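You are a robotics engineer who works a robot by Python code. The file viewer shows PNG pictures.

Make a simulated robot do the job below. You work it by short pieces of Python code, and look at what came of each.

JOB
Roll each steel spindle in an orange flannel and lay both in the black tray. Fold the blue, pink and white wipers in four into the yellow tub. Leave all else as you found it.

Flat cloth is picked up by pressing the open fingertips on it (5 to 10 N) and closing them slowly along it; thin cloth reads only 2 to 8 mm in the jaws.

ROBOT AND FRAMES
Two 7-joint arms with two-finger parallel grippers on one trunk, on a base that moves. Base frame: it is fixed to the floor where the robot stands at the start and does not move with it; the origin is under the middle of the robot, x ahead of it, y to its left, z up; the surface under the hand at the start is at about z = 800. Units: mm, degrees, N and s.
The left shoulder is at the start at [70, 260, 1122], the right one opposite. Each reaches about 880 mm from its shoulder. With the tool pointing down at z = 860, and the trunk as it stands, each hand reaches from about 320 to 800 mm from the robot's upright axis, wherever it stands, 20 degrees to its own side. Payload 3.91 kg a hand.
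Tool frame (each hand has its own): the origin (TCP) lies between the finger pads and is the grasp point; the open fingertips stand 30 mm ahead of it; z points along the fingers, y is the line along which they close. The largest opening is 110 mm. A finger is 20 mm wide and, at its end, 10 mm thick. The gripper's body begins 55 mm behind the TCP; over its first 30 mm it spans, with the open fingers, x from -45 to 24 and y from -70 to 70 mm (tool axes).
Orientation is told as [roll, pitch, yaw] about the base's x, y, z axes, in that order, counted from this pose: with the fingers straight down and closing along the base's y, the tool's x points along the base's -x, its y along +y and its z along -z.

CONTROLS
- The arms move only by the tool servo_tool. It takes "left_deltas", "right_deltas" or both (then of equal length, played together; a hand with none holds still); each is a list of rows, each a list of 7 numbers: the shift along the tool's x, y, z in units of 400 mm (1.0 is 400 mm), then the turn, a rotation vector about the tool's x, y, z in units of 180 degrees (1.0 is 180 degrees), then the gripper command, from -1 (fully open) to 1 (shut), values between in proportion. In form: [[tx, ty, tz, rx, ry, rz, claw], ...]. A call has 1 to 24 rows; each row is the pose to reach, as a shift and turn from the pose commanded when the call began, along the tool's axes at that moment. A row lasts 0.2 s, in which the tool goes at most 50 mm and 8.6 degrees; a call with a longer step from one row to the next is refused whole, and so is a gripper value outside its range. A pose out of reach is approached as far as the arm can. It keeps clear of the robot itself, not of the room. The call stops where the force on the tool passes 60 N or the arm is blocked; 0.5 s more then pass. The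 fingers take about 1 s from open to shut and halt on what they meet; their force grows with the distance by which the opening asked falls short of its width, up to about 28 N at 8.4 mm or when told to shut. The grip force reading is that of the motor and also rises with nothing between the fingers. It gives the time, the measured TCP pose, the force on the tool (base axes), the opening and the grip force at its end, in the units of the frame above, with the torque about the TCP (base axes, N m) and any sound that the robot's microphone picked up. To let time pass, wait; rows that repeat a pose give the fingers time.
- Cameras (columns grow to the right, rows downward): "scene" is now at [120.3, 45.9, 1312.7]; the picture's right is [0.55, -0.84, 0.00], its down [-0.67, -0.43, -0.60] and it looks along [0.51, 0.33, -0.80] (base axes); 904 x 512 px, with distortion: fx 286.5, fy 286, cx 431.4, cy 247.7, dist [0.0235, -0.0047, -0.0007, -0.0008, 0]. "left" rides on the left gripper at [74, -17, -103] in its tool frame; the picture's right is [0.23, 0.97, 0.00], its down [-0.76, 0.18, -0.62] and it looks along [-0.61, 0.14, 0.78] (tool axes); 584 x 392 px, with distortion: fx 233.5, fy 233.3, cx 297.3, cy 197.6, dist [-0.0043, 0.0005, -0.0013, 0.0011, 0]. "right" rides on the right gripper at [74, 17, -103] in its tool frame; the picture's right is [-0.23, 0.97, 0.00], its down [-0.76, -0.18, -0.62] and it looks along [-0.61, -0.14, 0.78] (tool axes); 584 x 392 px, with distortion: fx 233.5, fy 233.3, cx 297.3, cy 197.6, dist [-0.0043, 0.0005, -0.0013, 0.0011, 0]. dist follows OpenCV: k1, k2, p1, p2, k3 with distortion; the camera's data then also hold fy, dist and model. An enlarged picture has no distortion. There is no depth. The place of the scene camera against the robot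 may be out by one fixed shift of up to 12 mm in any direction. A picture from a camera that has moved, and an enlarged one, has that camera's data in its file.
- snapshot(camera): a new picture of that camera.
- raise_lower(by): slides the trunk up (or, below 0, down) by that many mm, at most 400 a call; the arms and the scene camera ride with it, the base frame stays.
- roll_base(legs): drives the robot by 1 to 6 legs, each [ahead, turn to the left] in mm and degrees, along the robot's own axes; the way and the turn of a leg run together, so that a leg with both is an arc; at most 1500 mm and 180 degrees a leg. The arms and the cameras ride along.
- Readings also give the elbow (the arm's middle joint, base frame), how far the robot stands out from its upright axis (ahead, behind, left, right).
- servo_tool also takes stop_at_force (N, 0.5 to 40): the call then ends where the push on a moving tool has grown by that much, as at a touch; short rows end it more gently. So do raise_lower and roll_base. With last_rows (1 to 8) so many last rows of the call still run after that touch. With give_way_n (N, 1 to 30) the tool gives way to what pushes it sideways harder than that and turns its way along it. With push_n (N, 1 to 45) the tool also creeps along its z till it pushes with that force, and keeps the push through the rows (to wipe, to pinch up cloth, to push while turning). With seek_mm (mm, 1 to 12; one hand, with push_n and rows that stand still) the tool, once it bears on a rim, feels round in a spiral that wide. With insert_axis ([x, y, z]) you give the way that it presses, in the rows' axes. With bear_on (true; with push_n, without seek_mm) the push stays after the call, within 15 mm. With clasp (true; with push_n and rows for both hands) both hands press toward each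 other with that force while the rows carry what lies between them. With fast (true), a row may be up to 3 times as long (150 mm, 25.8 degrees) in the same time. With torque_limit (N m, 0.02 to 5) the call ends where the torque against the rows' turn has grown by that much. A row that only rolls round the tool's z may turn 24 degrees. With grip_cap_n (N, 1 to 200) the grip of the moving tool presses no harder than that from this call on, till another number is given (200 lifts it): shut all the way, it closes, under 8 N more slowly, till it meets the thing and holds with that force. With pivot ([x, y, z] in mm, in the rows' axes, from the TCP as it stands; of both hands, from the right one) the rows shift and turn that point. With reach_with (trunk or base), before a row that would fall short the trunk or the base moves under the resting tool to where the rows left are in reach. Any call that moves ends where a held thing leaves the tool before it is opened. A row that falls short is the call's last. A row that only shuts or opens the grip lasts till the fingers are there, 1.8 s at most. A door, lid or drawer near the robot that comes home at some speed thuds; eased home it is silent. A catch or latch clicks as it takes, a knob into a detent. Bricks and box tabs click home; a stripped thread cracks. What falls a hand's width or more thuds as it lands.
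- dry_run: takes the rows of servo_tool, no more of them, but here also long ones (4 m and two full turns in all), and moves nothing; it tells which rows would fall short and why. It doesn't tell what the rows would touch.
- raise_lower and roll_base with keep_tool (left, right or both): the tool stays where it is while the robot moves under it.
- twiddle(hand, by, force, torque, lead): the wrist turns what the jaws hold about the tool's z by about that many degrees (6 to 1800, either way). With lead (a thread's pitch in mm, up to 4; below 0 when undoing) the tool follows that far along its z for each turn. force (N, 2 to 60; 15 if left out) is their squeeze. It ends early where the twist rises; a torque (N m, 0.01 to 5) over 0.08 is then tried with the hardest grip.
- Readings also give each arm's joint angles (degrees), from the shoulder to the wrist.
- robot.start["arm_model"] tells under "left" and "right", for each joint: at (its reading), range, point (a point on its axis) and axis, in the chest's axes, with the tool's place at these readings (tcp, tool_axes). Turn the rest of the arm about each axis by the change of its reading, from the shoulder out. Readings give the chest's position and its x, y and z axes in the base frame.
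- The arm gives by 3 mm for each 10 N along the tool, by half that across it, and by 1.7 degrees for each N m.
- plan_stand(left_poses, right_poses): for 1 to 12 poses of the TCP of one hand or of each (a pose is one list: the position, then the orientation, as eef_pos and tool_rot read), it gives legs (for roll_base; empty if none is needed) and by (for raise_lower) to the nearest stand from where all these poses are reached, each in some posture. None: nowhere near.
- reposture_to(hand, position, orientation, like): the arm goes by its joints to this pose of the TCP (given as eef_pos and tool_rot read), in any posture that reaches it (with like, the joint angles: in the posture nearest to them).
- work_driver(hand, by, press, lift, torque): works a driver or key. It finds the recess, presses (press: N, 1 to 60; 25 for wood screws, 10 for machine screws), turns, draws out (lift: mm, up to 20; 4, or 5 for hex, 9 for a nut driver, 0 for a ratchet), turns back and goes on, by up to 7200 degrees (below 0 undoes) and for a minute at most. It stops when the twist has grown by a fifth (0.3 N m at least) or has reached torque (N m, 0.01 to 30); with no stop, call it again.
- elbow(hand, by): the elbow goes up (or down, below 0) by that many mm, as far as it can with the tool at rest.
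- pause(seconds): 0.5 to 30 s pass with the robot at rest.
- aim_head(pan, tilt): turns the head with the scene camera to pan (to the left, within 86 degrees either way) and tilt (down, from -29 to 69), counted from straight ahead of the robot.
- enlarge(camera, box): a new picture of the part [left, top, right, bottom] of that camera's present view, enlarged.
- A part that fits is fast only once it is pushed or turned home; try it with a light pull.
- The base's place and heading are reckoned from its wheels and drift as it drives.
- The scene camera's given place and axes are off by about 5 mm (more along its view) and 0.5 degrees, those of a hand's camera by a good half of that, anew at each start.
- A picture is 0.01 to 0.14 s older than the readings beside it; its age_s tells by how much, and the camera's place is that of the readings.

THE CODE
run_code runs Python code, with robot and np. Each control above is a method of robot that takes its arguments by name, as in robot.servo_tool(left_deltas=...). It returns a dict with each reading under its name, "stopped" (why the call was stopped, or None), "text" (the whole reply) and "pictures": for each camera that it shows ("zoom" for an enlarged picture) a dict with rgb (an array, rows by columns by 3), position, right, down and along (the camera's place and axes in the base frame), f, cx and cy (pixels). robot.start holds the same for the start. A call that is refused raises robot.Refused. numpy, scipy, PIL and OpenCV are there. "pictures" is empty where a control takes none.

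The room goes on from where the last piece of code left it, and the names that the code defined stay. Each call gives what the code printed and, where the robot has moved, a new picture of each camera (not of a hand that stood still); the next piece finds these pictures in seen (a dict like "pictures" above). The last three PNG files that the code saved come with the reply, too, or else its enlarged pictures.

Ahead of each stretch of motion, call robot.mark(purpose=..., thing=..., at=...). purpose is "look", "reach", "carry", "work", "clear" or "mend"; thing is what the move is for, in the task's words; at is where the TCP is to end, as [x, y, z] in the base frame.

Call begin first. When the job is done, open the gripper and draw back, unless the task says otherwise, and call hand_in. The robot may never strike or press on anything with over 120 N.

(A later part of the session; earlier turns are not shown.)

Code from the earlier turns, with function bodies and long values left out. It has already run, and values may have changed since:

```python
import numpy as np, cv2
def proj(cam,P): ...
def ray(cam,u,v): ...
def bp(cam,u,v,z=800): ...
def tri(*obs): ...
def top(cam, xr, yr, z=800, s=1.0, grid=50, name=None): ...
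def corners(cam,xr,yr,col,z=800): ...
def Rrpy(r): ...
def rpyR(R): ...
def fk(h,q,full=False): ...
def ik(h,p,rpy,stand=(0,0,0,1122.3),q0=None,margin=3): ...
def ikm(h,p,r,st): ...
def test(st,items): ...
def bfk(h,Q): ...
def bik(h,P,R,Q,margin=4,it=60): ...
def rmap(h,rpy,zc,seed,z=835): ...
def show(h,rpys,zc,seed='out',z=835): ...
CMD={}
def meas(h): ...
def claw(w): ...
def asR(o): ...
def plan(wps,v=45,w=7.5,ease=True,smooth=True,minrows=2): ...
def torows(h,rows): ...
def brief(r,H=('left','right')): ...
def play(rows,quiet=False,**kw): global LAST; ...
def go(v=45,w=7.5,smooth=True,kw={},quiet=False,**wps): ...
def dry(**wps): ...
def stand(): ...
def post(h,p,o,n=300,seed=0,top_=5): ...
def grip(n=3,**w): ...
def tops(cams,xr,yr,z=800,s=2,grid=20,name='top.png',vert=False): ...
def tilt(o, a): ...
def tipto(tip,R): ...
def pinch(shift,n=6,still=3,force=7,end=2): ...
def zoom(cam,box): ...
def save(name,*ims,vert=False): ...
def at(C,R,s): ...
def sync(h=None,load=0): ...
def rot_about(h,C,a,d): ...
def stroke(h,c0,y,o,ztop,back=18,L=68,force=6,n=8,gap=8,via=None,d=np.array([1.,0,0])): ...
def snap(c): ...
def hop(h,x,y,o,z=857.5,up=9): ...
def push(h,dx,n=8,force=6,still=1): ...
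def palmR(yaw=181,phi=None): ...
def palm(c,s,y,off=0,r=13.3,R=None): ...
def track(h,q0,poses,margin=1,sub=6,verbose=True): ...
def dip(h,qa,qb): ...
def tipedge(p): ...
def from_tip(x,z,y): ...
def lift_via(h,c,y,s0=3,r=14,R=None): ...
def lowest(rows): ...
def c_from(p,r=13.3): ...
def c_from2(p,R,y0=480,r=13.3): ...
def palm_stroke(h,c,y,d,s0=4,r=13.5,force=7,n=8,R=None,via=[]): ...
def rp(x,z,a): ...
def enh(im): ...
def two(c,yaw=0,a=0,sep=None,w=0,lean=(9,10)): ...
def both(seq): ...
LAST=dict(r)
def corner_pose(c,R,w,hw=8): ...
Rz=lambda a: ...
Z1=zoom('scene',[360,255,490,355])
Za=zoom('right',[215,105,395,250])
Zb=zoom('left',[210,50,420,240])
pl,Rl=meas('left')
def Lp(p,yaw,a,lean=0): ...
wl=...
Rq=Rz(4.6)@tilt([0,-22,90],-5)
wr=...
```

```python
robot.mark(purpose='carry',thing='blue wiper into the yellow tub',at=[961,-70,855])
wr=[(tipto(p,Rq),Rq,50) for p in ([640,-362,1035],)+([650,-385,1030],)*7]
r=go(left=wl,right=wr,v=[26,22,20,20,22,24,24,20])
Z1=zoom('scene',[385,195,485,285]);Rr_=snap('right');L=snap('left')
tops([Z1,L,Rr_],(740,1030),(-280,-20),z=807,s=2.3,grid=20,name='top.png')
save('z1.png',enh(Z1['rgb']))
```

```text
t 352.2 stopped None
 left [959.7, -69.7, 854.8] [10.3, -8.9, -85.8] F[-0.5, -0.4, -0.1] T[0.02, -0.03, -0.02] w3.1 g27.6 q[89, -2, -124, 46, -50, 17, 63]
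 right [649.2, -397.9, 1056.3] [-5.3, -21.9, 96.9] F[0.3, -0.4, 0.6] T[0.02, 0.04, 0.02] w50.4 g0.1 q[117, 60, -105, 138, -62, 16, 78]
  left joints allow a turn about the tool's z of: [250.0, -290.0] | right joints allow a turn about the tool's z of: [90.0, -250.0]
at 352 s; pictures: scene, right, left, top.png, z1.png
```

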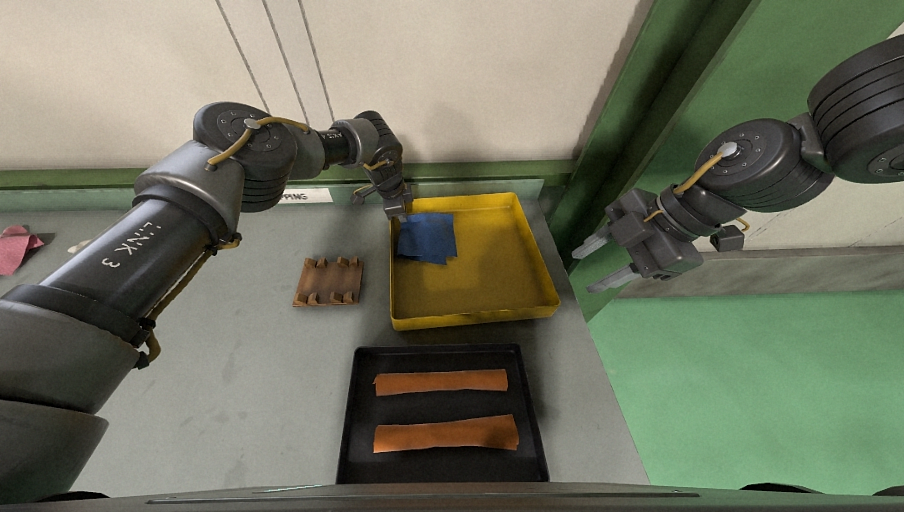

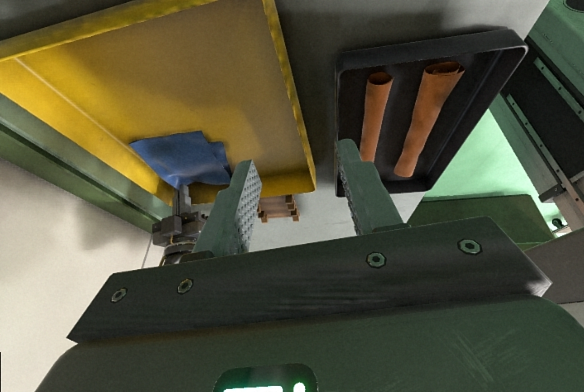

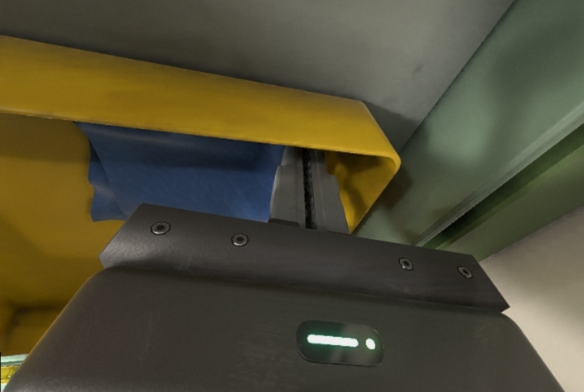

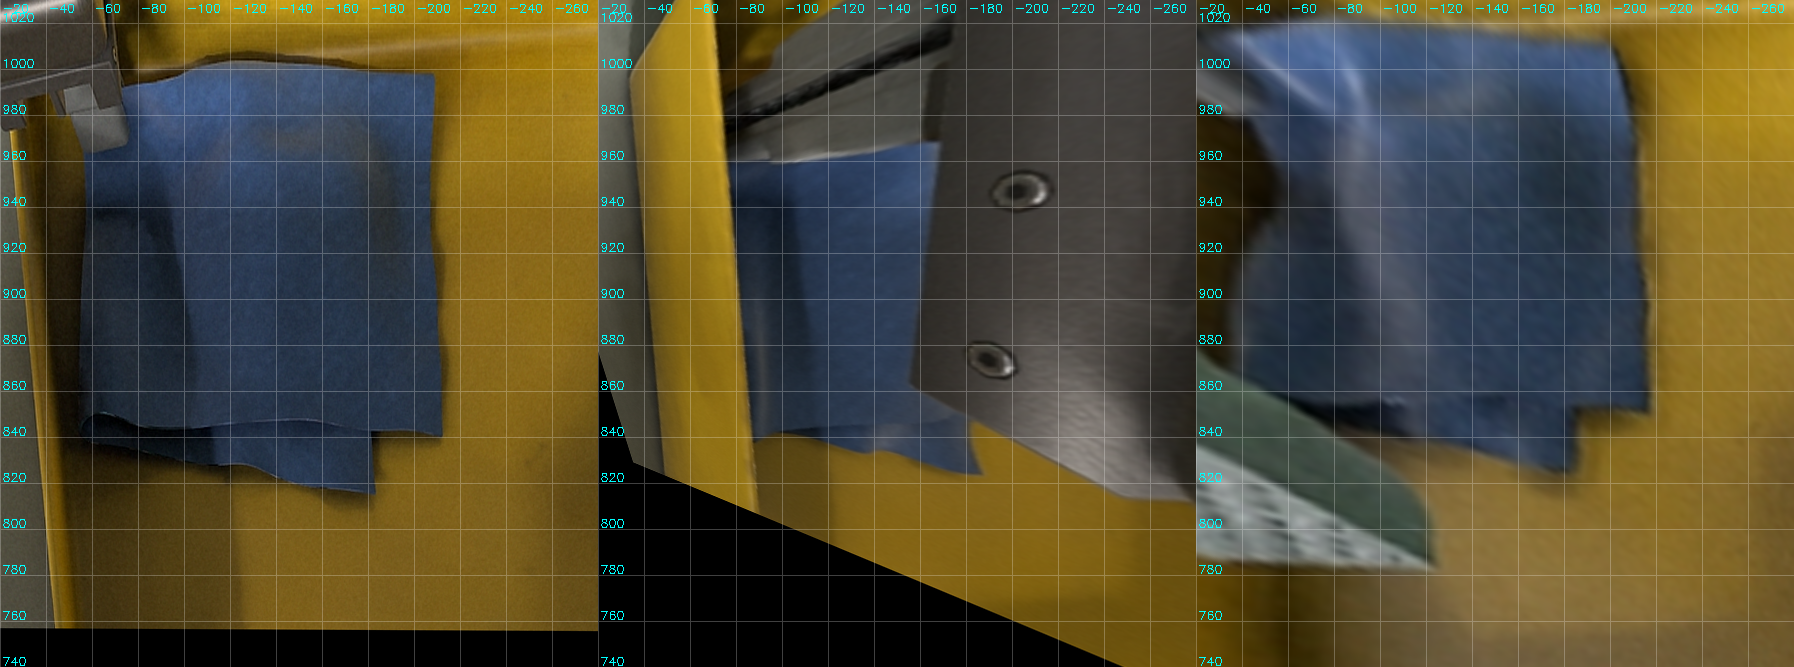

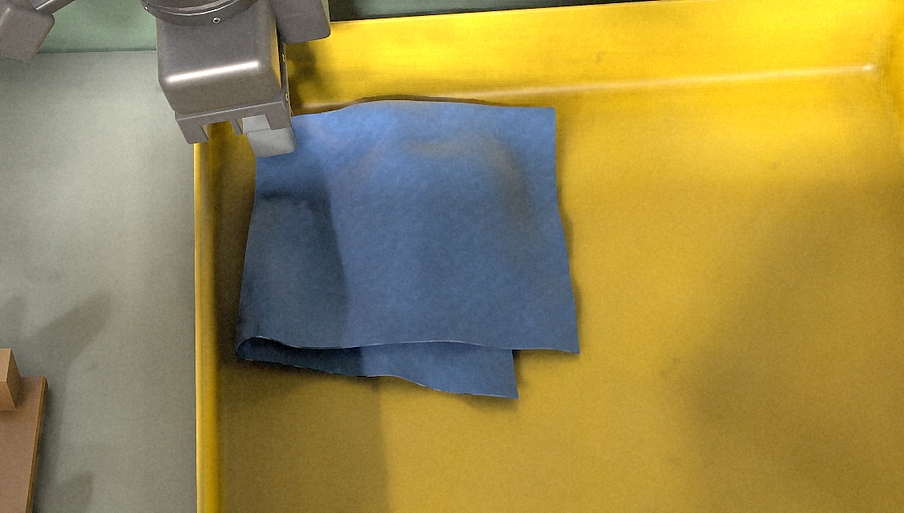

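```python
robot.mark(purpose='clear',thing='blue wiper',at=[800,-40,1000])
pl,Rl=CMD['left']
r=go(left=[(pl+[2,0,-4],Rl,8),(pl+[7,0,-5],Rl,18),(pl+[12,0,-3],Rl,20),(pl+[10,0,45],Rl,24)],v=[5,5,6,18],quiet=True)
Rl2=Rz(4)@tilt([0,-14,-90],-10)
r=go(left=[(pl+[-20,5,85],Rl,30),(tipto([790,-10,965],Rl2),Rl2,40)],v=[30,40])
Z1=zoom('scene',[385,195,485,285]);Rr_=snap('right');L=snap('left')
save('z1.png',enh(Z1['rgb']))
Za=zoom('right',[110,100,260,220]);save('z2.png',enh(Za['rgb']))
```

```text
t 356.1 stopped None
 left [784.2, -4.3, 994.1] [10.6, -13.5, -88.6] F[-0.6, -0.4, -0.3] T[0.01, -0.1, 0.01] w39.4 g0.0 q[107, 29, -110, 114, -59, -1, 88]
  left joints allow a turn about the tool's z of: [260.0, -80.0]
at 356 s; pictures: scene, left, z1.png, z2.png
```

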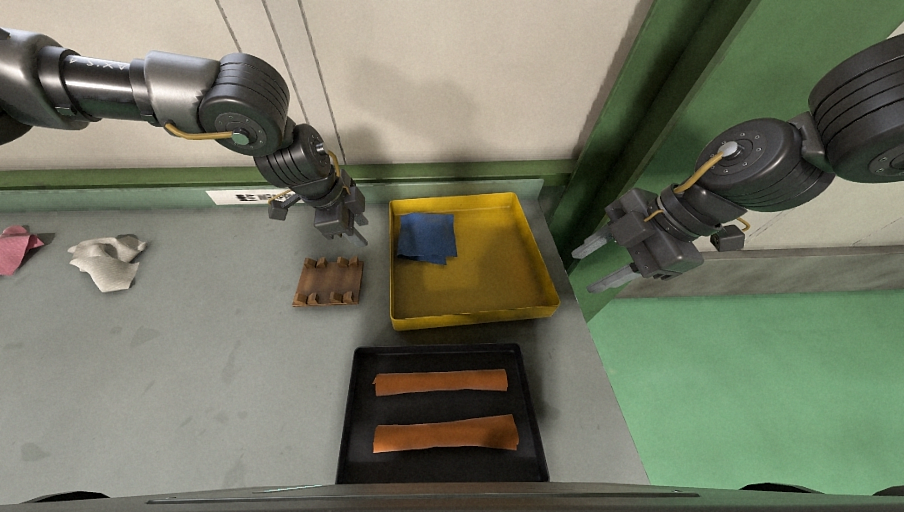

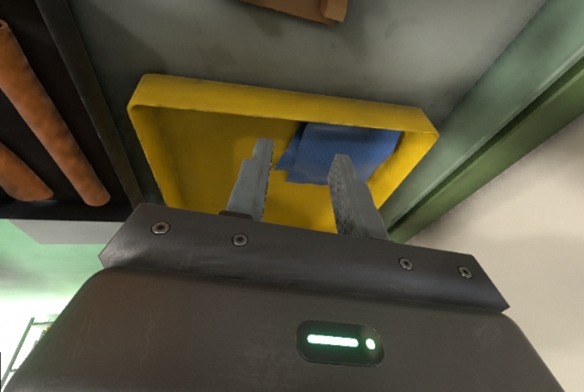

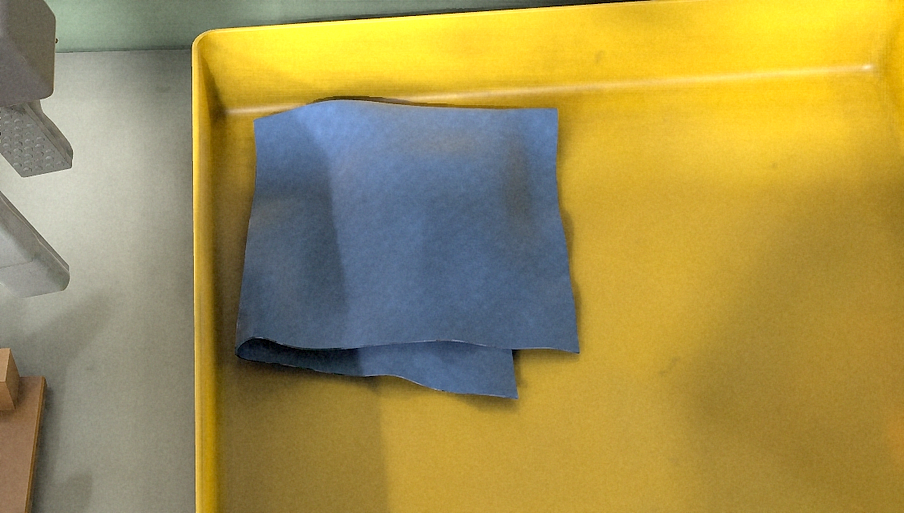

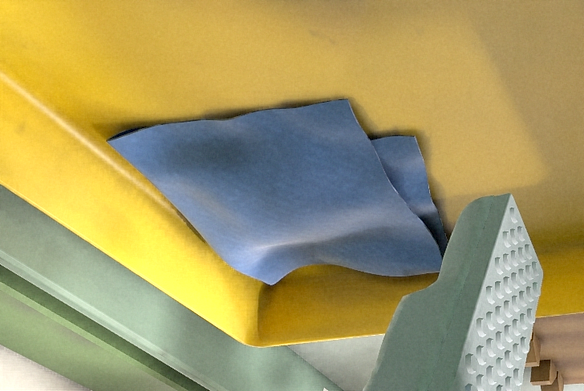

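```python
Zw=zoom('scene',[50,215,170,305]);save('z1.png',Zw)
tops([Zw],(700,1000),(540,840),z=805,s=2.5,grid=20,name='top.png')
print(LAST['text'])
```

```text
t: 356.1
left_eef_pos: [784.2, -4.3, 994.1]
left_tool_rot: [10.6, -13.5, -88.6]
left_contact_force: [-0.6, -0.4, -0.3]
left_ft_torque: [0.01, -0.1, 0.01]
left_gripper_width: 39.4
left_grip_force: 0.0
left_joint angles: [107.1, 28.7, -110.0, 113.8, -59.4, -0.6, 87.7]
left_elbow: [670.0, 273.0, 1311.0]
right_eef_pos: [649.3, -398.6, 1056.4]
right_tool_rot: [-5.3, -21.9, 96.9]
right_contact_force: [-0.2, -0.2, 0.5]
right_ft_torque: [0.0, -0.01, 0.0]
right_gripper_width: 50.4
right_grip_force: 0.0
right_joint angles: [116.8, 59.7, -104.9, 138.2, -62.4, 16.1, 77.7]
right_elbow: [530.0, -714.0, 1310.0]
left joints allow a turn about the tool's z of: [260.0, -80.0]
trunk travel left (down, up): [-729.0, 211.0]
robot x, y, heading: [264.1, -136.9, -0.6]
stands out: [560.0, 280.0, 490.0, 640.0]
chest position: [265.1, -141.9, 1218.7]
chest axes: [[1.0, -0.0037, -0.0004], [0.0037, 1.0, 0.0004], [0.0004, -0.0004, 1.0]]
head pan, tilt: [-0.1, 52.0]
at 356 s; pictures: z1.png, top.png
```

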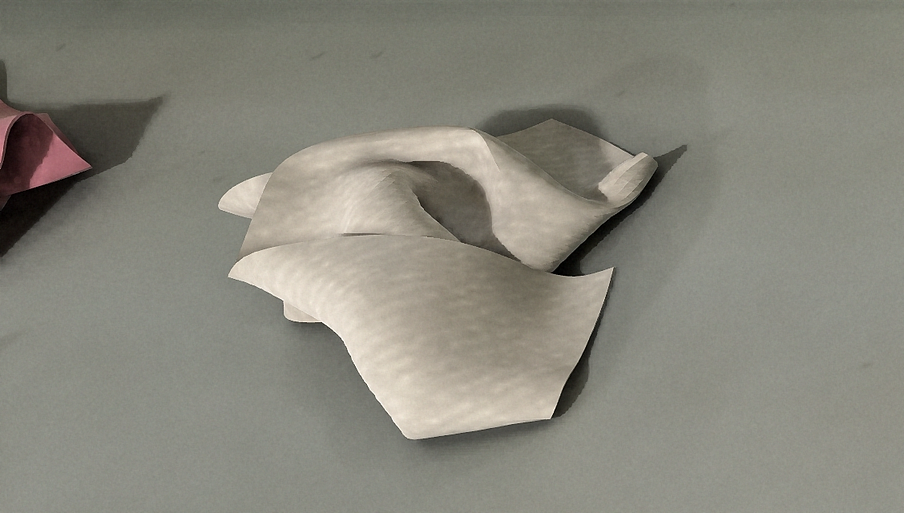

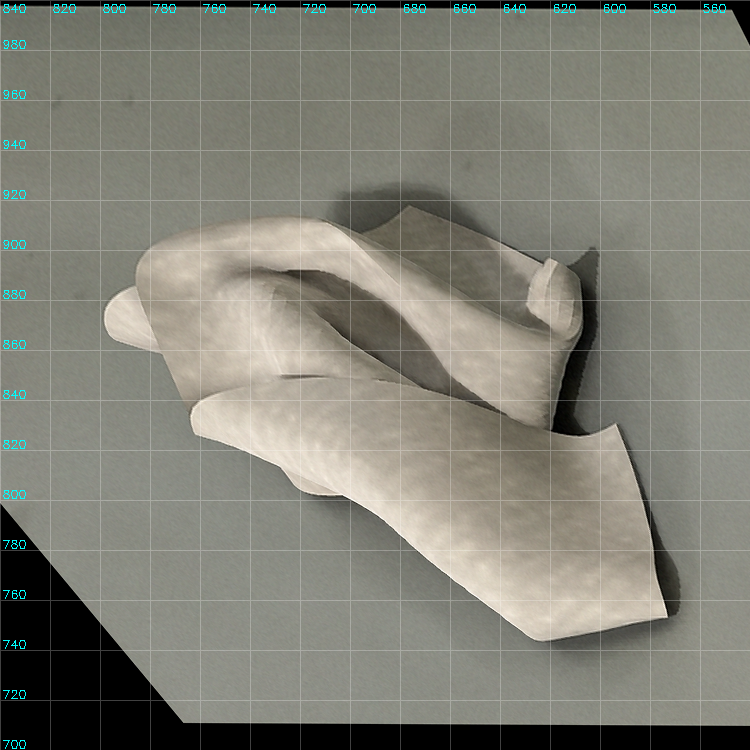

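```python
Rl2=tilt([0,-20,-90],-5)
robot.mark(purpose='reach',thing='white wiper',at=[620,860,1056])
r=go(left=[(np.array([664,110,1056.]),Rl2,50)],v=45,quiet=True)
def sim(legs,s=None):
    x,y,h=s or LAST['robot x, y, heading'];h=np.radians(h);out=[]
    for d,a in legs:
        a=np.radians(a)
        if abs(a)<1e-6: x+=d*np.cos(h);y+=d*np.sin(h)
        else: x+=d/a*(np.sin(h+a)-np.sin(h));y-=d/a*(np.cos(h+a)-np.cos(h))
        h+=a;out.append((round(x),round(y),round(np.degrees(h),1)))
    return out
legs=[[0,104.6],[660,0],[180,-104]];print(sim(legs))
r=robot.roll_base(legs=legs);LAST=dict(r);sync();brief(r);print(r['robot x, y, heading'],r['stands out'])
S=snap('scene')
```

```text
[(264, -137, np.float64(104.0)), (104, 503, np.float64(104.0)), (201, 627, np.float64(-0.0))]
t 365.8 stopped stopped in leg 1: the robot was blocked (the scanner: something stands in the base's way); the commanded pose is now the measured one
 left [47.8, 277.6, 1055.9] [5.6, -19.9, -6.7] F[0.2, -0.6, -0.5] T[0.08, -0.02, 0.0] w48.4 g0.0 q[118, 57, -108, 137, -62, 13, 84]
 right [552.5, 220.2, 1056.8] [-5.3, -21.9, -177.9] F[0.5, -0.2, 0.0] T[0.02, 0.08, 0.0] w50.4 g0.0 q[117, 60, -105, 138, -62, 16, 78]
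  stops so far: 1 | stopped in leg 1: the robot was blocked (the scanner: something stands in the base's way); the commanded pose is now the measured one
[267.6, -144.1, 84.9] [450.0, 280.0, 630.0, 640.0]
at 366 s; pictures: scene, right, left
```

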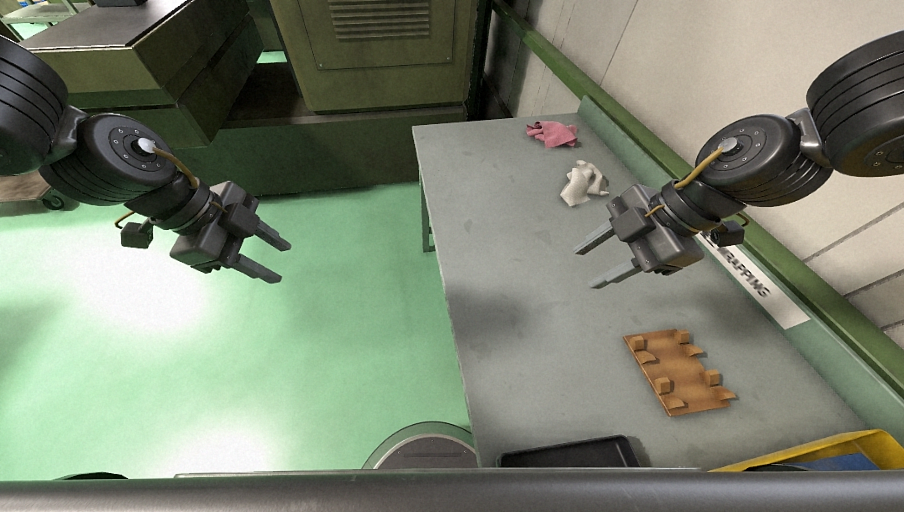

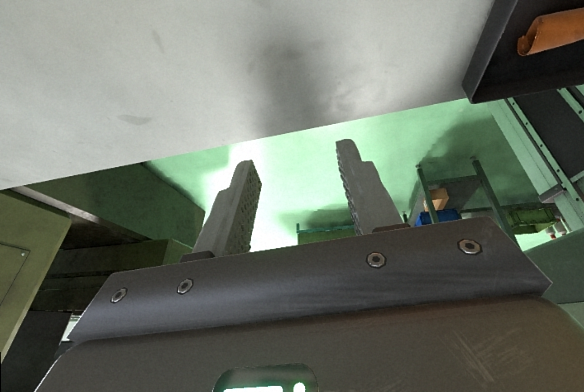

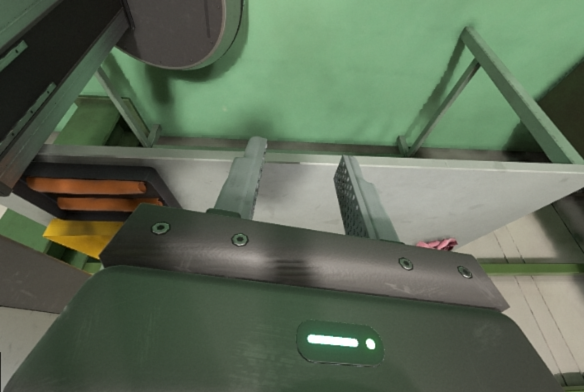

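```python
print(r['text'])
Za=zoom('left',[0,0,260,240]);Zb=zoom('right',[400,20,584,240])
save('z.png',enh(Za['rgb']),enh(Zb['rgb']))
Zc=zoom('scene',[340,380,560,500]);save('z1.png',Zc)
```

```text
t: 365.8
left_eef_pos: [47.8, 277.6, 1055.9]
left_tool_rot: [5.6, -19.9, -6.7]
left_contact_force: [0.2, -0.6, -0.5]
left_ft_torque: [0.08, -0.02, 0.0]
left_gripper_width: 48.4
left_grip_force: 0.0
left_joint angles: [118.5, 56.8, -107.5, 137.4, -62.1, 13.0, 83.7]
left_elbow: [-270.0, 185.0, 1322.0]
right_eef_pos: [552.5, 220.2, 1056.8]
right_tool_rot: [-5.3, -21.9, -177.9]
right_contact_force: [0.5, -0.2, 0.0]
right_ft_torque: [0.02, 0.08, 0.0]
right_gripper_width: 50.4
right_grip_force: 0.0
right_joint angles: [116.6, 59.6, -104.8, 138.1, -62.4, 16.0, 77.6]
right_elbow: [857.0, 75.0, 1310.0]
trunk travel left (down, up): [-729.0, 211.0]
robot x, y, heading: [267.6, -144.1, 84.9]
stands out: [450.0, 280.0, 630.0, 640.0]
chest position: [264.5, -141.5, 1219.4]
chest axes: [[0.0879, 0.9961, -0.0001], [-0.9961, 0.0879, 0.0], [0.0, 0.0001, 1.0]]
head pan, tilt: [-0.1, 52.0]
stops so far: 1
stopped in leg 1: the robot was blocked (the scanner: something stands in the base's way); the commanded pose is now the measured one
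at 366 s; pictures: z.png, z1.png
```

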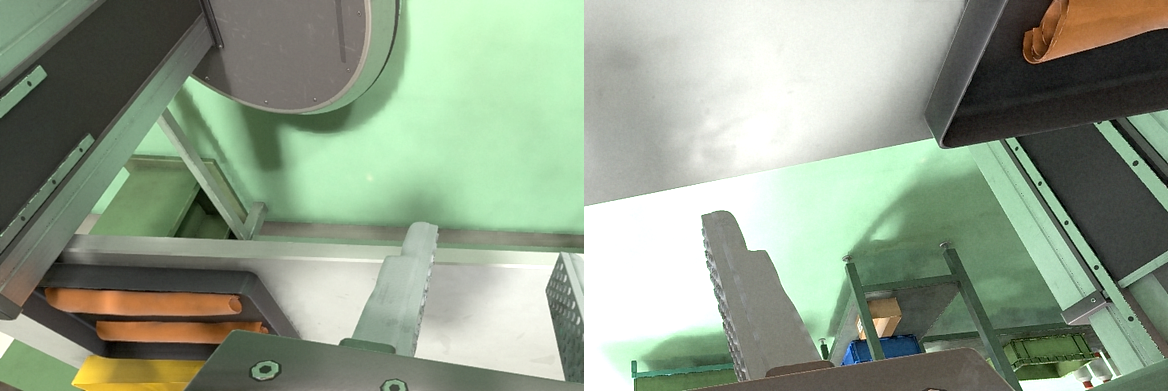

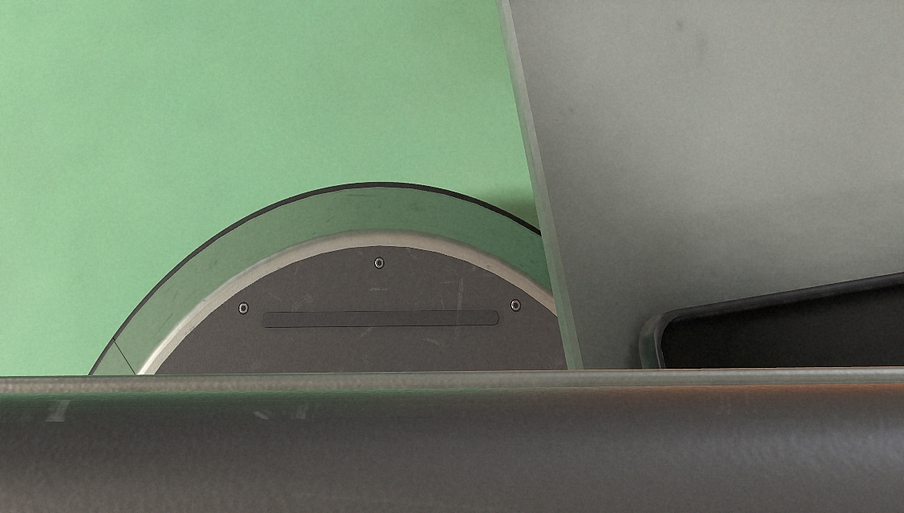

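```python
robot.mark(purpose='mend',thing='base clear of the bench, on to the white wiper',at=[620,860,1056])
legs=[[0,-60],[-110,0],[0,72],[700,0],[180,-97]];print(sim(legs))
r=robot.roll_base(legs=legs);LAST=dict(r);sync();brief(r);print(r['robot x, y, heading'],r['stands out'])
S=snap('scene')
```

```text
[(268, -144, np.float64(24.9)), (168, -190, np.float64(24.9)), (168, -190, np.float64(96.9)), (84, 505, np.float64(96.9)), (189, 624, np.float64(-0.1))]
t 380.3 stopped None
 left [572.2, 880.0, 1055.6] [5.6, -19.9, -91.7] F[-0.6, -0.4, -0.5] T[0.01, -0.08, 0.01] w48.4 g0.1 q[118, 57, -107, 137, -62, 13, 84]
 right [559.1, 372.0, 1056.8] [-5.4, -21.9, 97.1] F[0.2, -0.5, -0.1] T[0.08, 0.03, 0.02] w50.4 g0.0 q[116, 60, -104, 138, -63, 16, 78]
  stops so far: 1 | cut short: leg 5
[170.5, 628.5, 0.1] [450.0, 280.0, 630.0, 640.0]
at 380 s; pictures: scene, right, left
```

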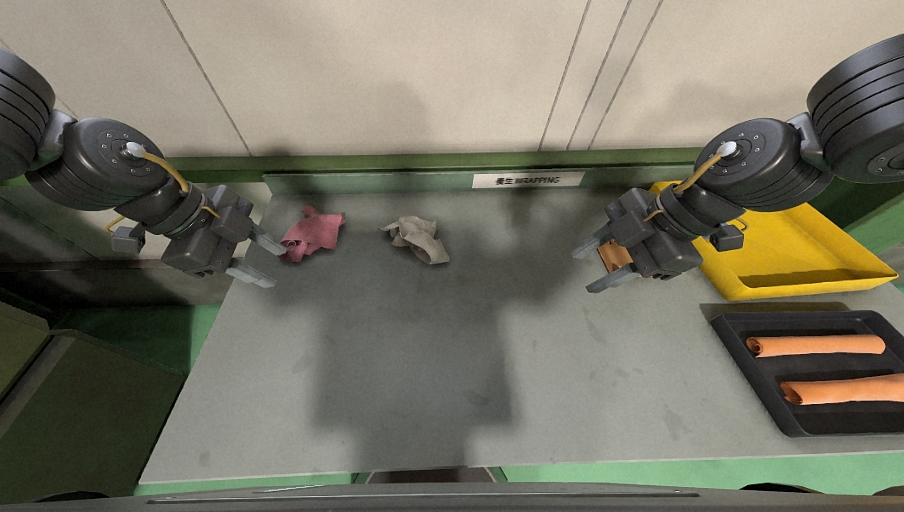

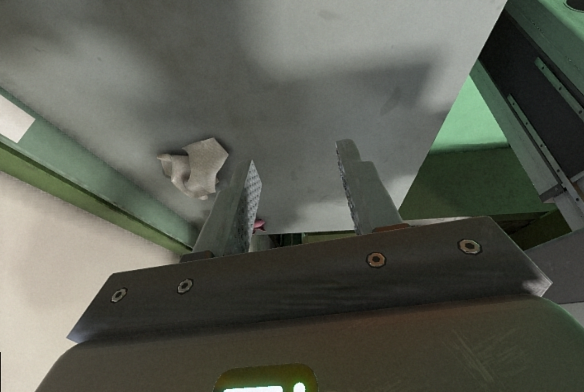

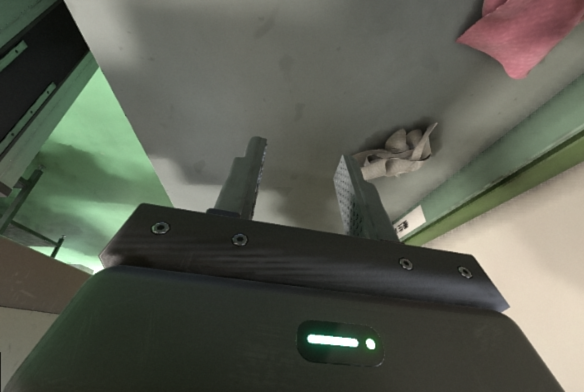

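```python
Ws=zoom('scene',[365,200,475,280]);Wl=zoom('left',[335,105,455,195]);Wr=zoom('right',[140,125,250,210])
save('z1.png',enh(Ws['rgb']));save('z.png',enh(Wl['rgb']),enh(Wr['rgb']))
tops([Ws,Wl,Wr],(720,980),(560,820),z=815,s=2.2,grid=20,name='top.png')
```

```text
at 380 s; pictures: z1.png, z.png, top.png
```

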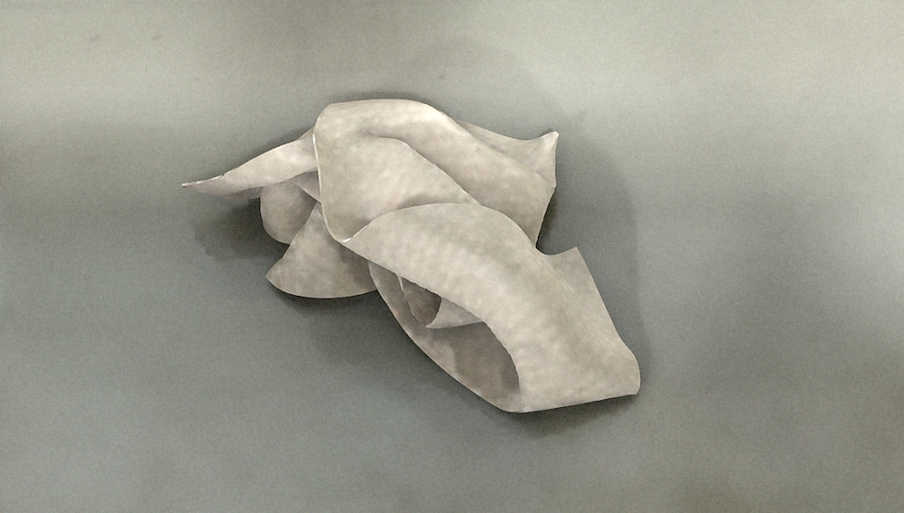

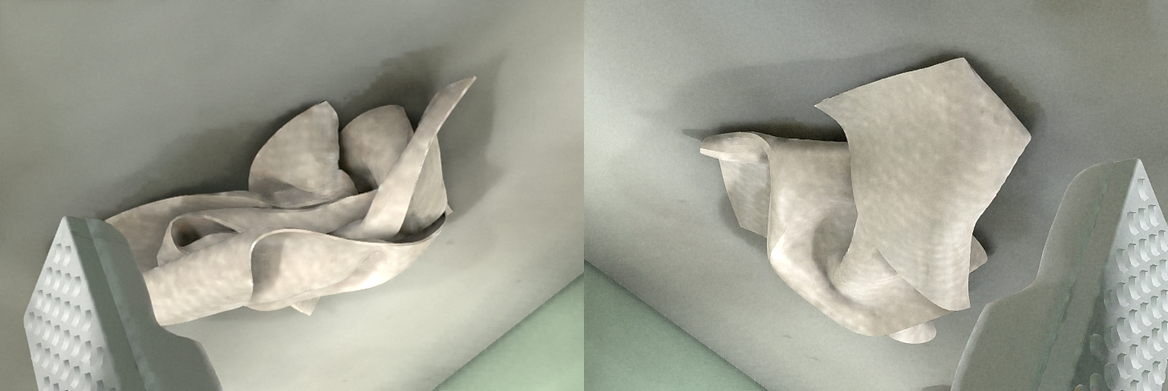

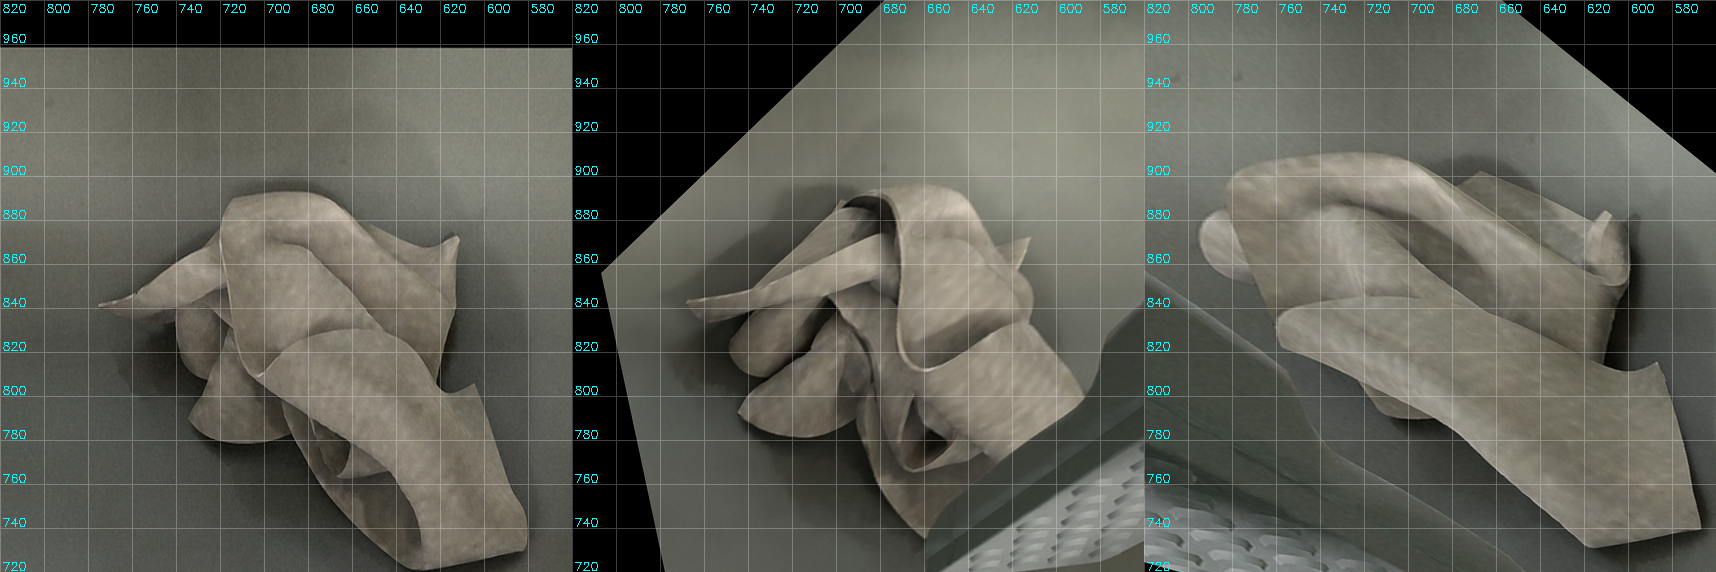

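```python
print('A',tri((Ws,577,248),(Wr,231,105)))
print('C',tri((Ws,183,185),(Wl,475,77)))
print('D',tri((Ws,555,133),(Wr,116,150)),tri((Ws,555,133),(Wl,310,314)))
print('F',tri((Ws,267,277),(Wl,326,102)))
print('nearR',tri((Ws,638,392),(Wr,381,58)))
print('nearL',tri((Ws,520,411),(Wr,446,137)))
print('B',tri((Ws,345,243),(Wr,384,308)))
def big(im,box,s=2.5): 
    a=im['rgb'][box[1]:box[3],box[0]:box[2]];a=cv2.resize(a,None,fx=s,fy=s,interpolation=cv2.INTER_CUBIC).astype(np.float32)
    lo,hi=np.percentile(a,[1,99.7]);return np.clip((a-lo)/(hi-lo)*255,0,255).astype(np.uint8)
save('a.png',big(Ws,[160,70,680,440],2.2));save('b.png',big(Wl,[80,50,500,340],2.6));save('c.png',big(Wr,[90,30,480,360],2.6))
```

```text
A (array([825.5, 603.3, 797. ]), [4.1, 4.1])
C (array([835.5, 773.1, 822.1]), [0.6, 0.6])
D (array([882.8, 612.1, 809.7]), [4.4, 4.4]) (array([872.1, 612.7, 814.9]), [0.1, 0.1])
F (array([800.7, 736.1, 803.4]), [1.4, 1.4])
nearR (array([744.8, 580.3, 800.3]), [3.1, 3.1])
nearL (array([734.1, 628.5, 803.8]), [4.0, 4.0])
B (array([785.9, 698.3, 849.4]), [5.2, 5.2])
at 380 s; pictures: a.png, b.png, c.png
```

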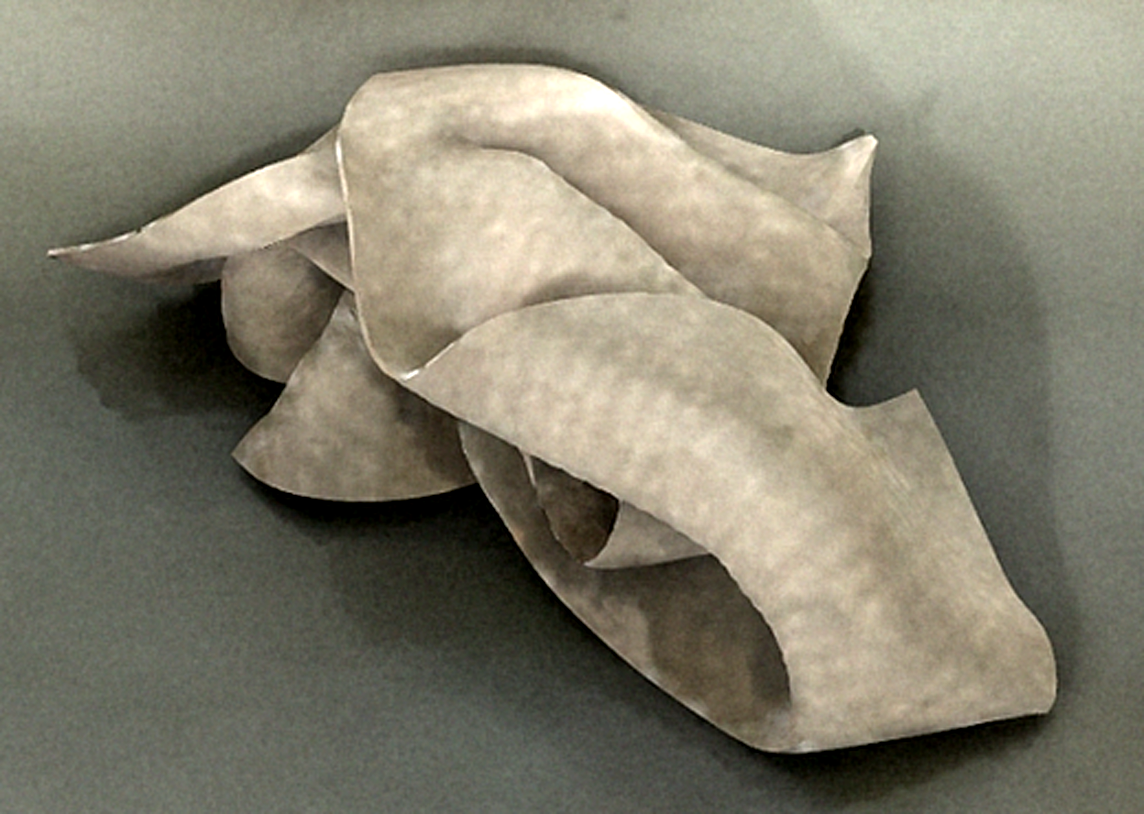

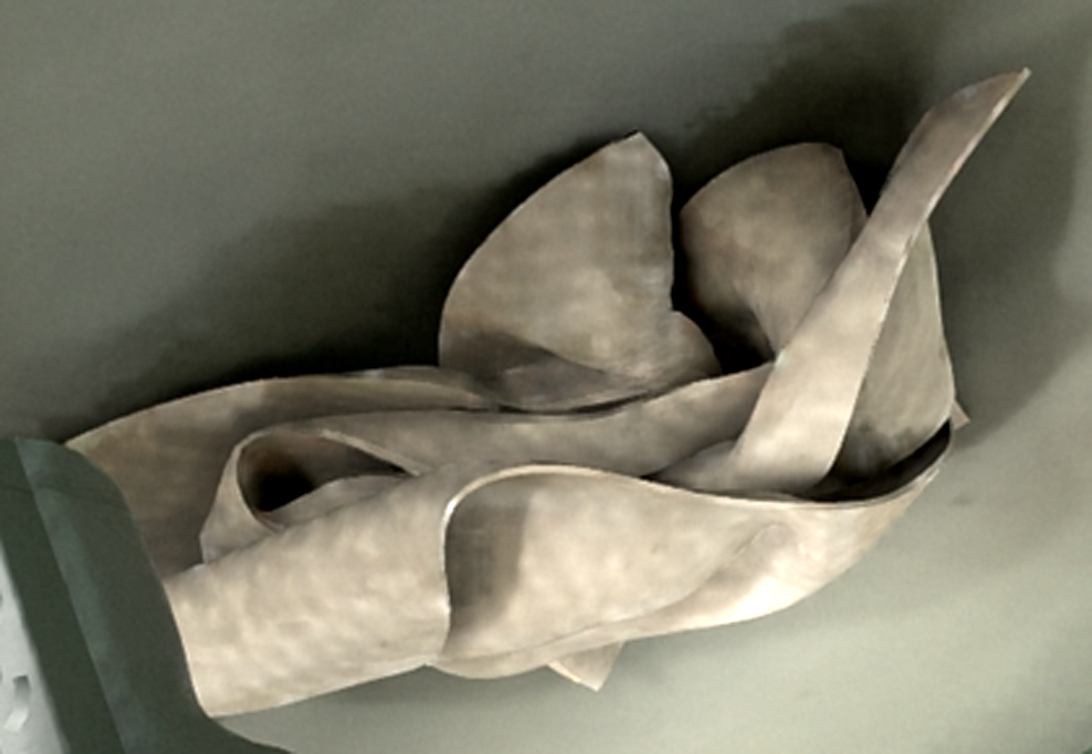

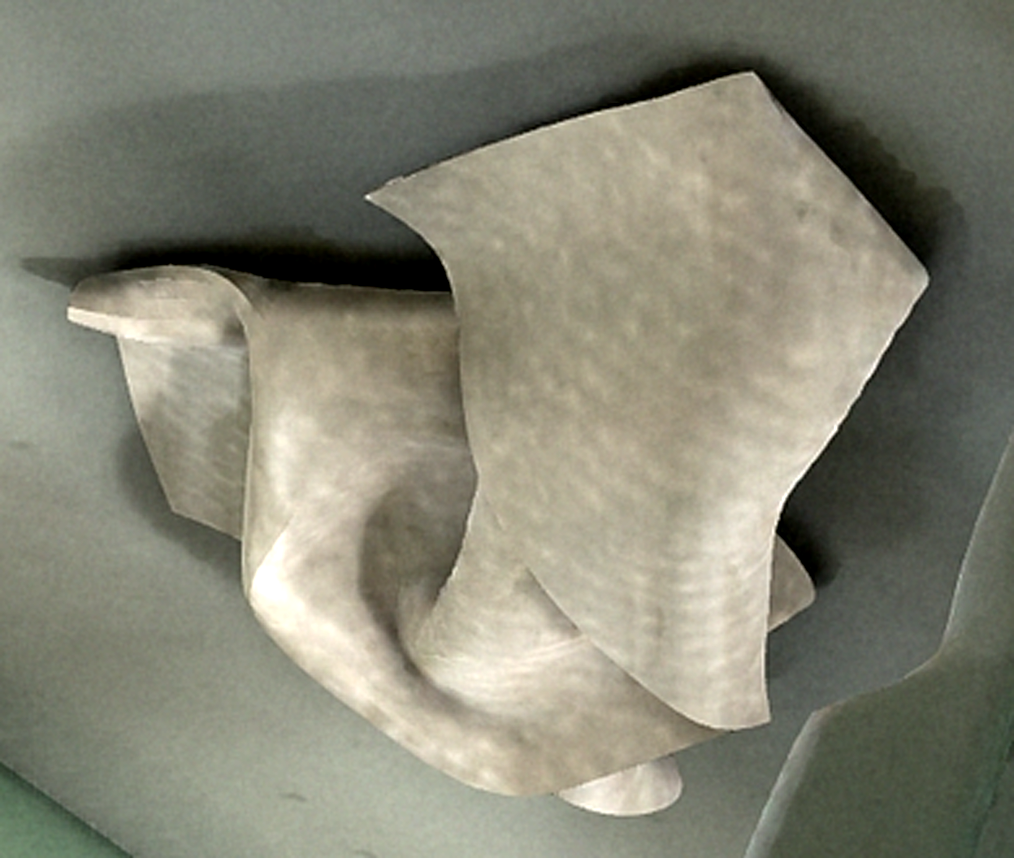

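```python
SOFF=np.array([7,-3,0.])
def fix(c):
    c=dict(c);h=np.radians(LAST['robot x, y, heading'][2]);c['position']=list(np.array(c['position'])+Rz(np.degrees(h))@SOFF);return c
robot.mark(purpose='reach',thing='white wiper, corner',at=[835,762,835])
Rw=tilt([0,-8,-90],-10)
r=go(left=[(tipto([760,810,960],Rw),Rw,60),(tipto([830,775,890],Rw),Rw,64)],v=[45,35])
L=snap('left');Wl2=zoom('left',[200,40,440,220]);save('z.png',enh(Wl2['rgb']))
```

```text
t 382.8 stopped None
 left [824.8, 779.1, 918.8] [10.1, -7.9, -91.6] F[-0.5, -0.3, -0.1] T[0.02, -0.08, 0.0] w64.3 g0.0 q[97, 17, -116, 74, -56, 9, 60]
  left joints allow a turn about the tool's z of: [250.0, -130.0] | stops so far: 1
at 383 s; pictures: scene, left, z.png
```

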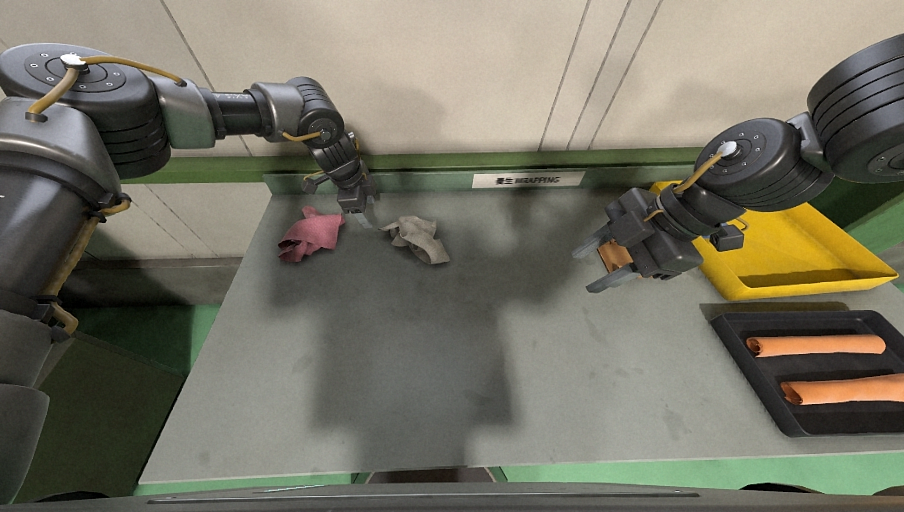

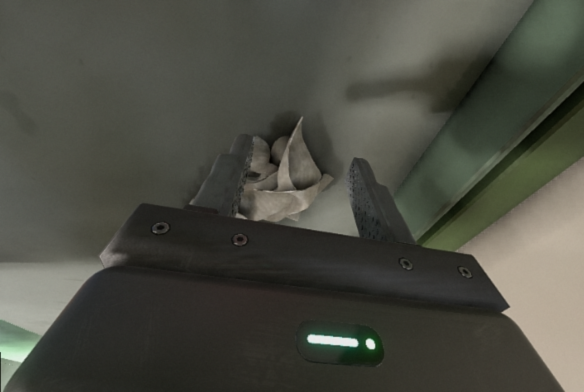

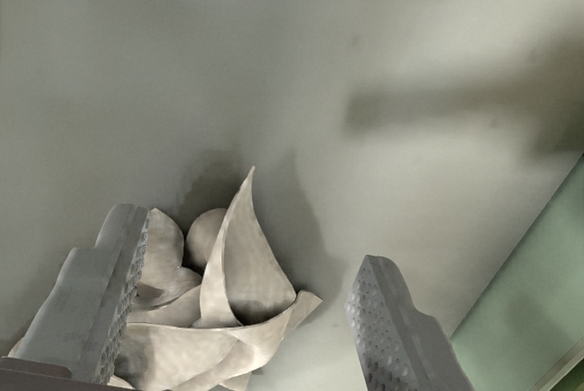

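```python
Wl3=zoom('left',[245,105,345,205]);save('z.png',big(Wl3,[0,0,584,392],2))
print(Wl3['rgb'].shape)
print('C',tri((Wl2,253,166),(Wl,475,77)),tri((Wl2,253,166),(Wl,475,77),(fix(Ws),183,185)))
tops([fix(Ws),Wl,Wl3],(790,920),(680,800),z=822,s=4,grid=20,name='top.png')
```

```text
(391, 584, 3)
C (array([846.9, 765.3, 811.1]), [0.1, 0.1]) (array([843.5, 769.7, 818.2]), [1.4, 2.5, 1.6])
at 383 s; pictures: z.png, top.png
```

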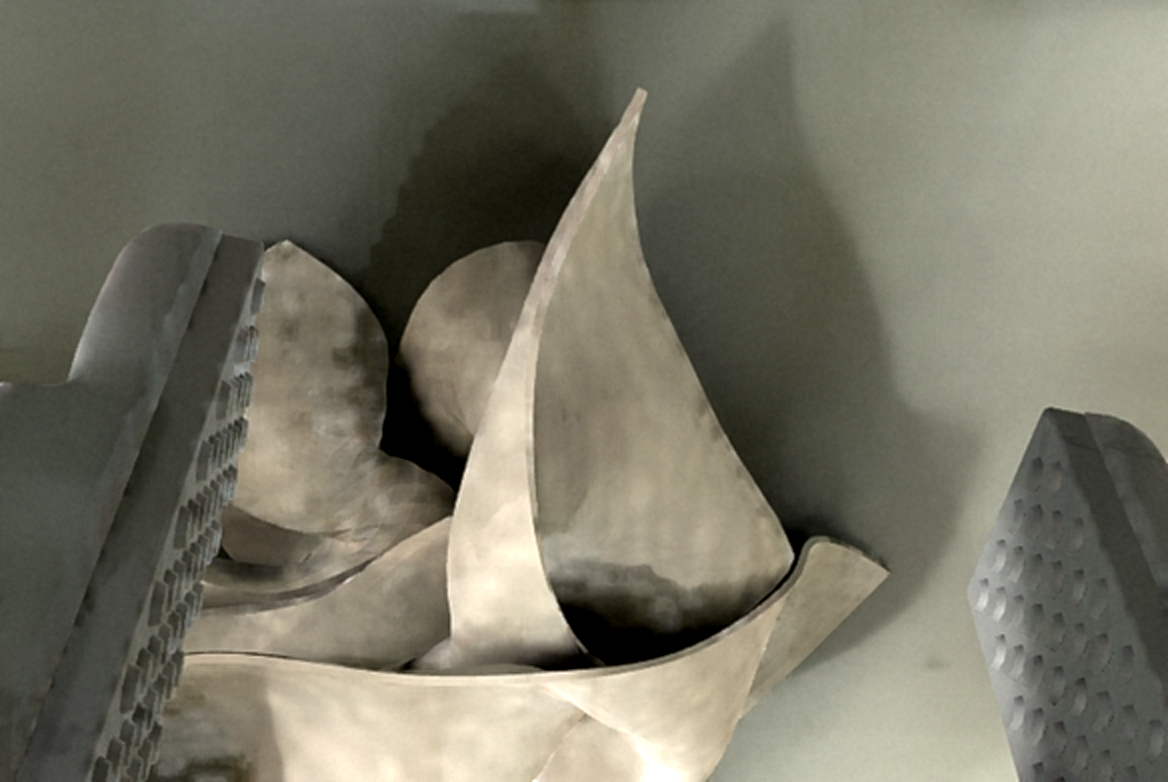

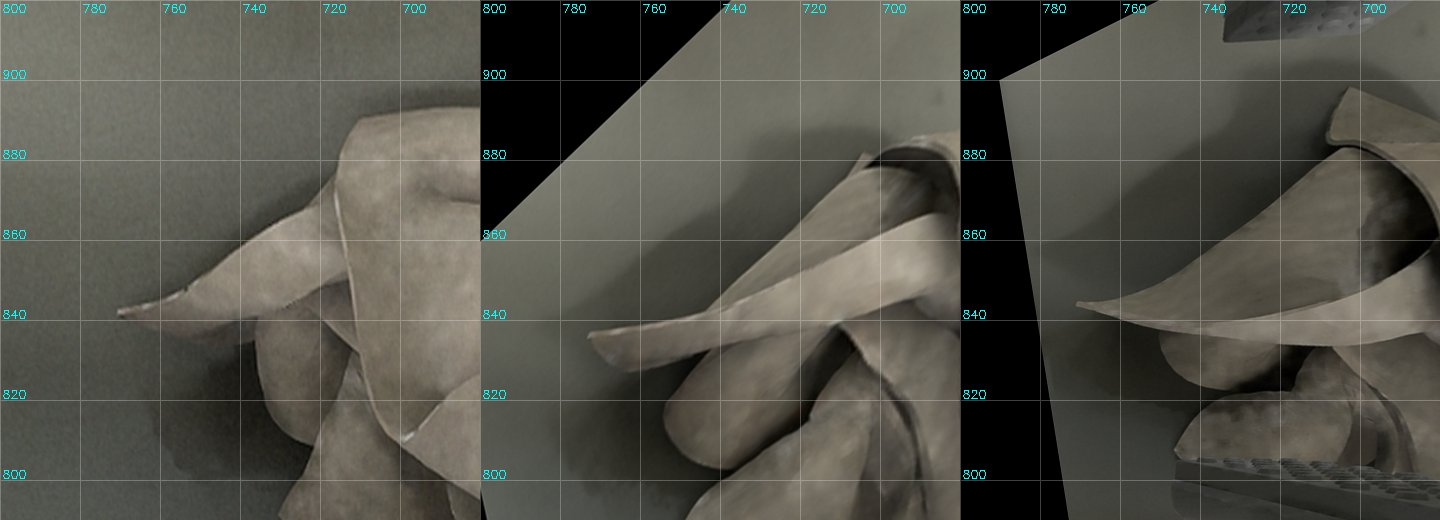

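```python
Rw=tilt([0,-35,-90],-5)
T=np.array([846,755,811.])
wl=[(tipto(T+[-2,22,40],Rw),Rw,40),(tipto(T,Rw),Rw,36)]
dry(left=wl)
r=go(left=wl,v=[25,14])
L=snap('left');Wl2=zoom('left',[200,60,440,230]);save('z.png',enh(Wl2['rgb']))
Ws=zoom('scene',[320,180,460,280]);save('z1.png',enh(Ws['rgb']))
```

```text
every row is in reach
t 385.1 stopped None
 left [843.9, 772.0, 835.2] [5.9, -34.8, -93.2] F[-0.8, -0.3, -1.2] T[-0.09, -0.11, 0.02] w35.2 g0.0 q[81, 20, -110, 54, -38, 30, 44]
  left joints allow a turn about the tool's z of: [240.0, -180.0] | stops so far: 1
at 385 s; pictures: scene, left, z.png, z1.png
```

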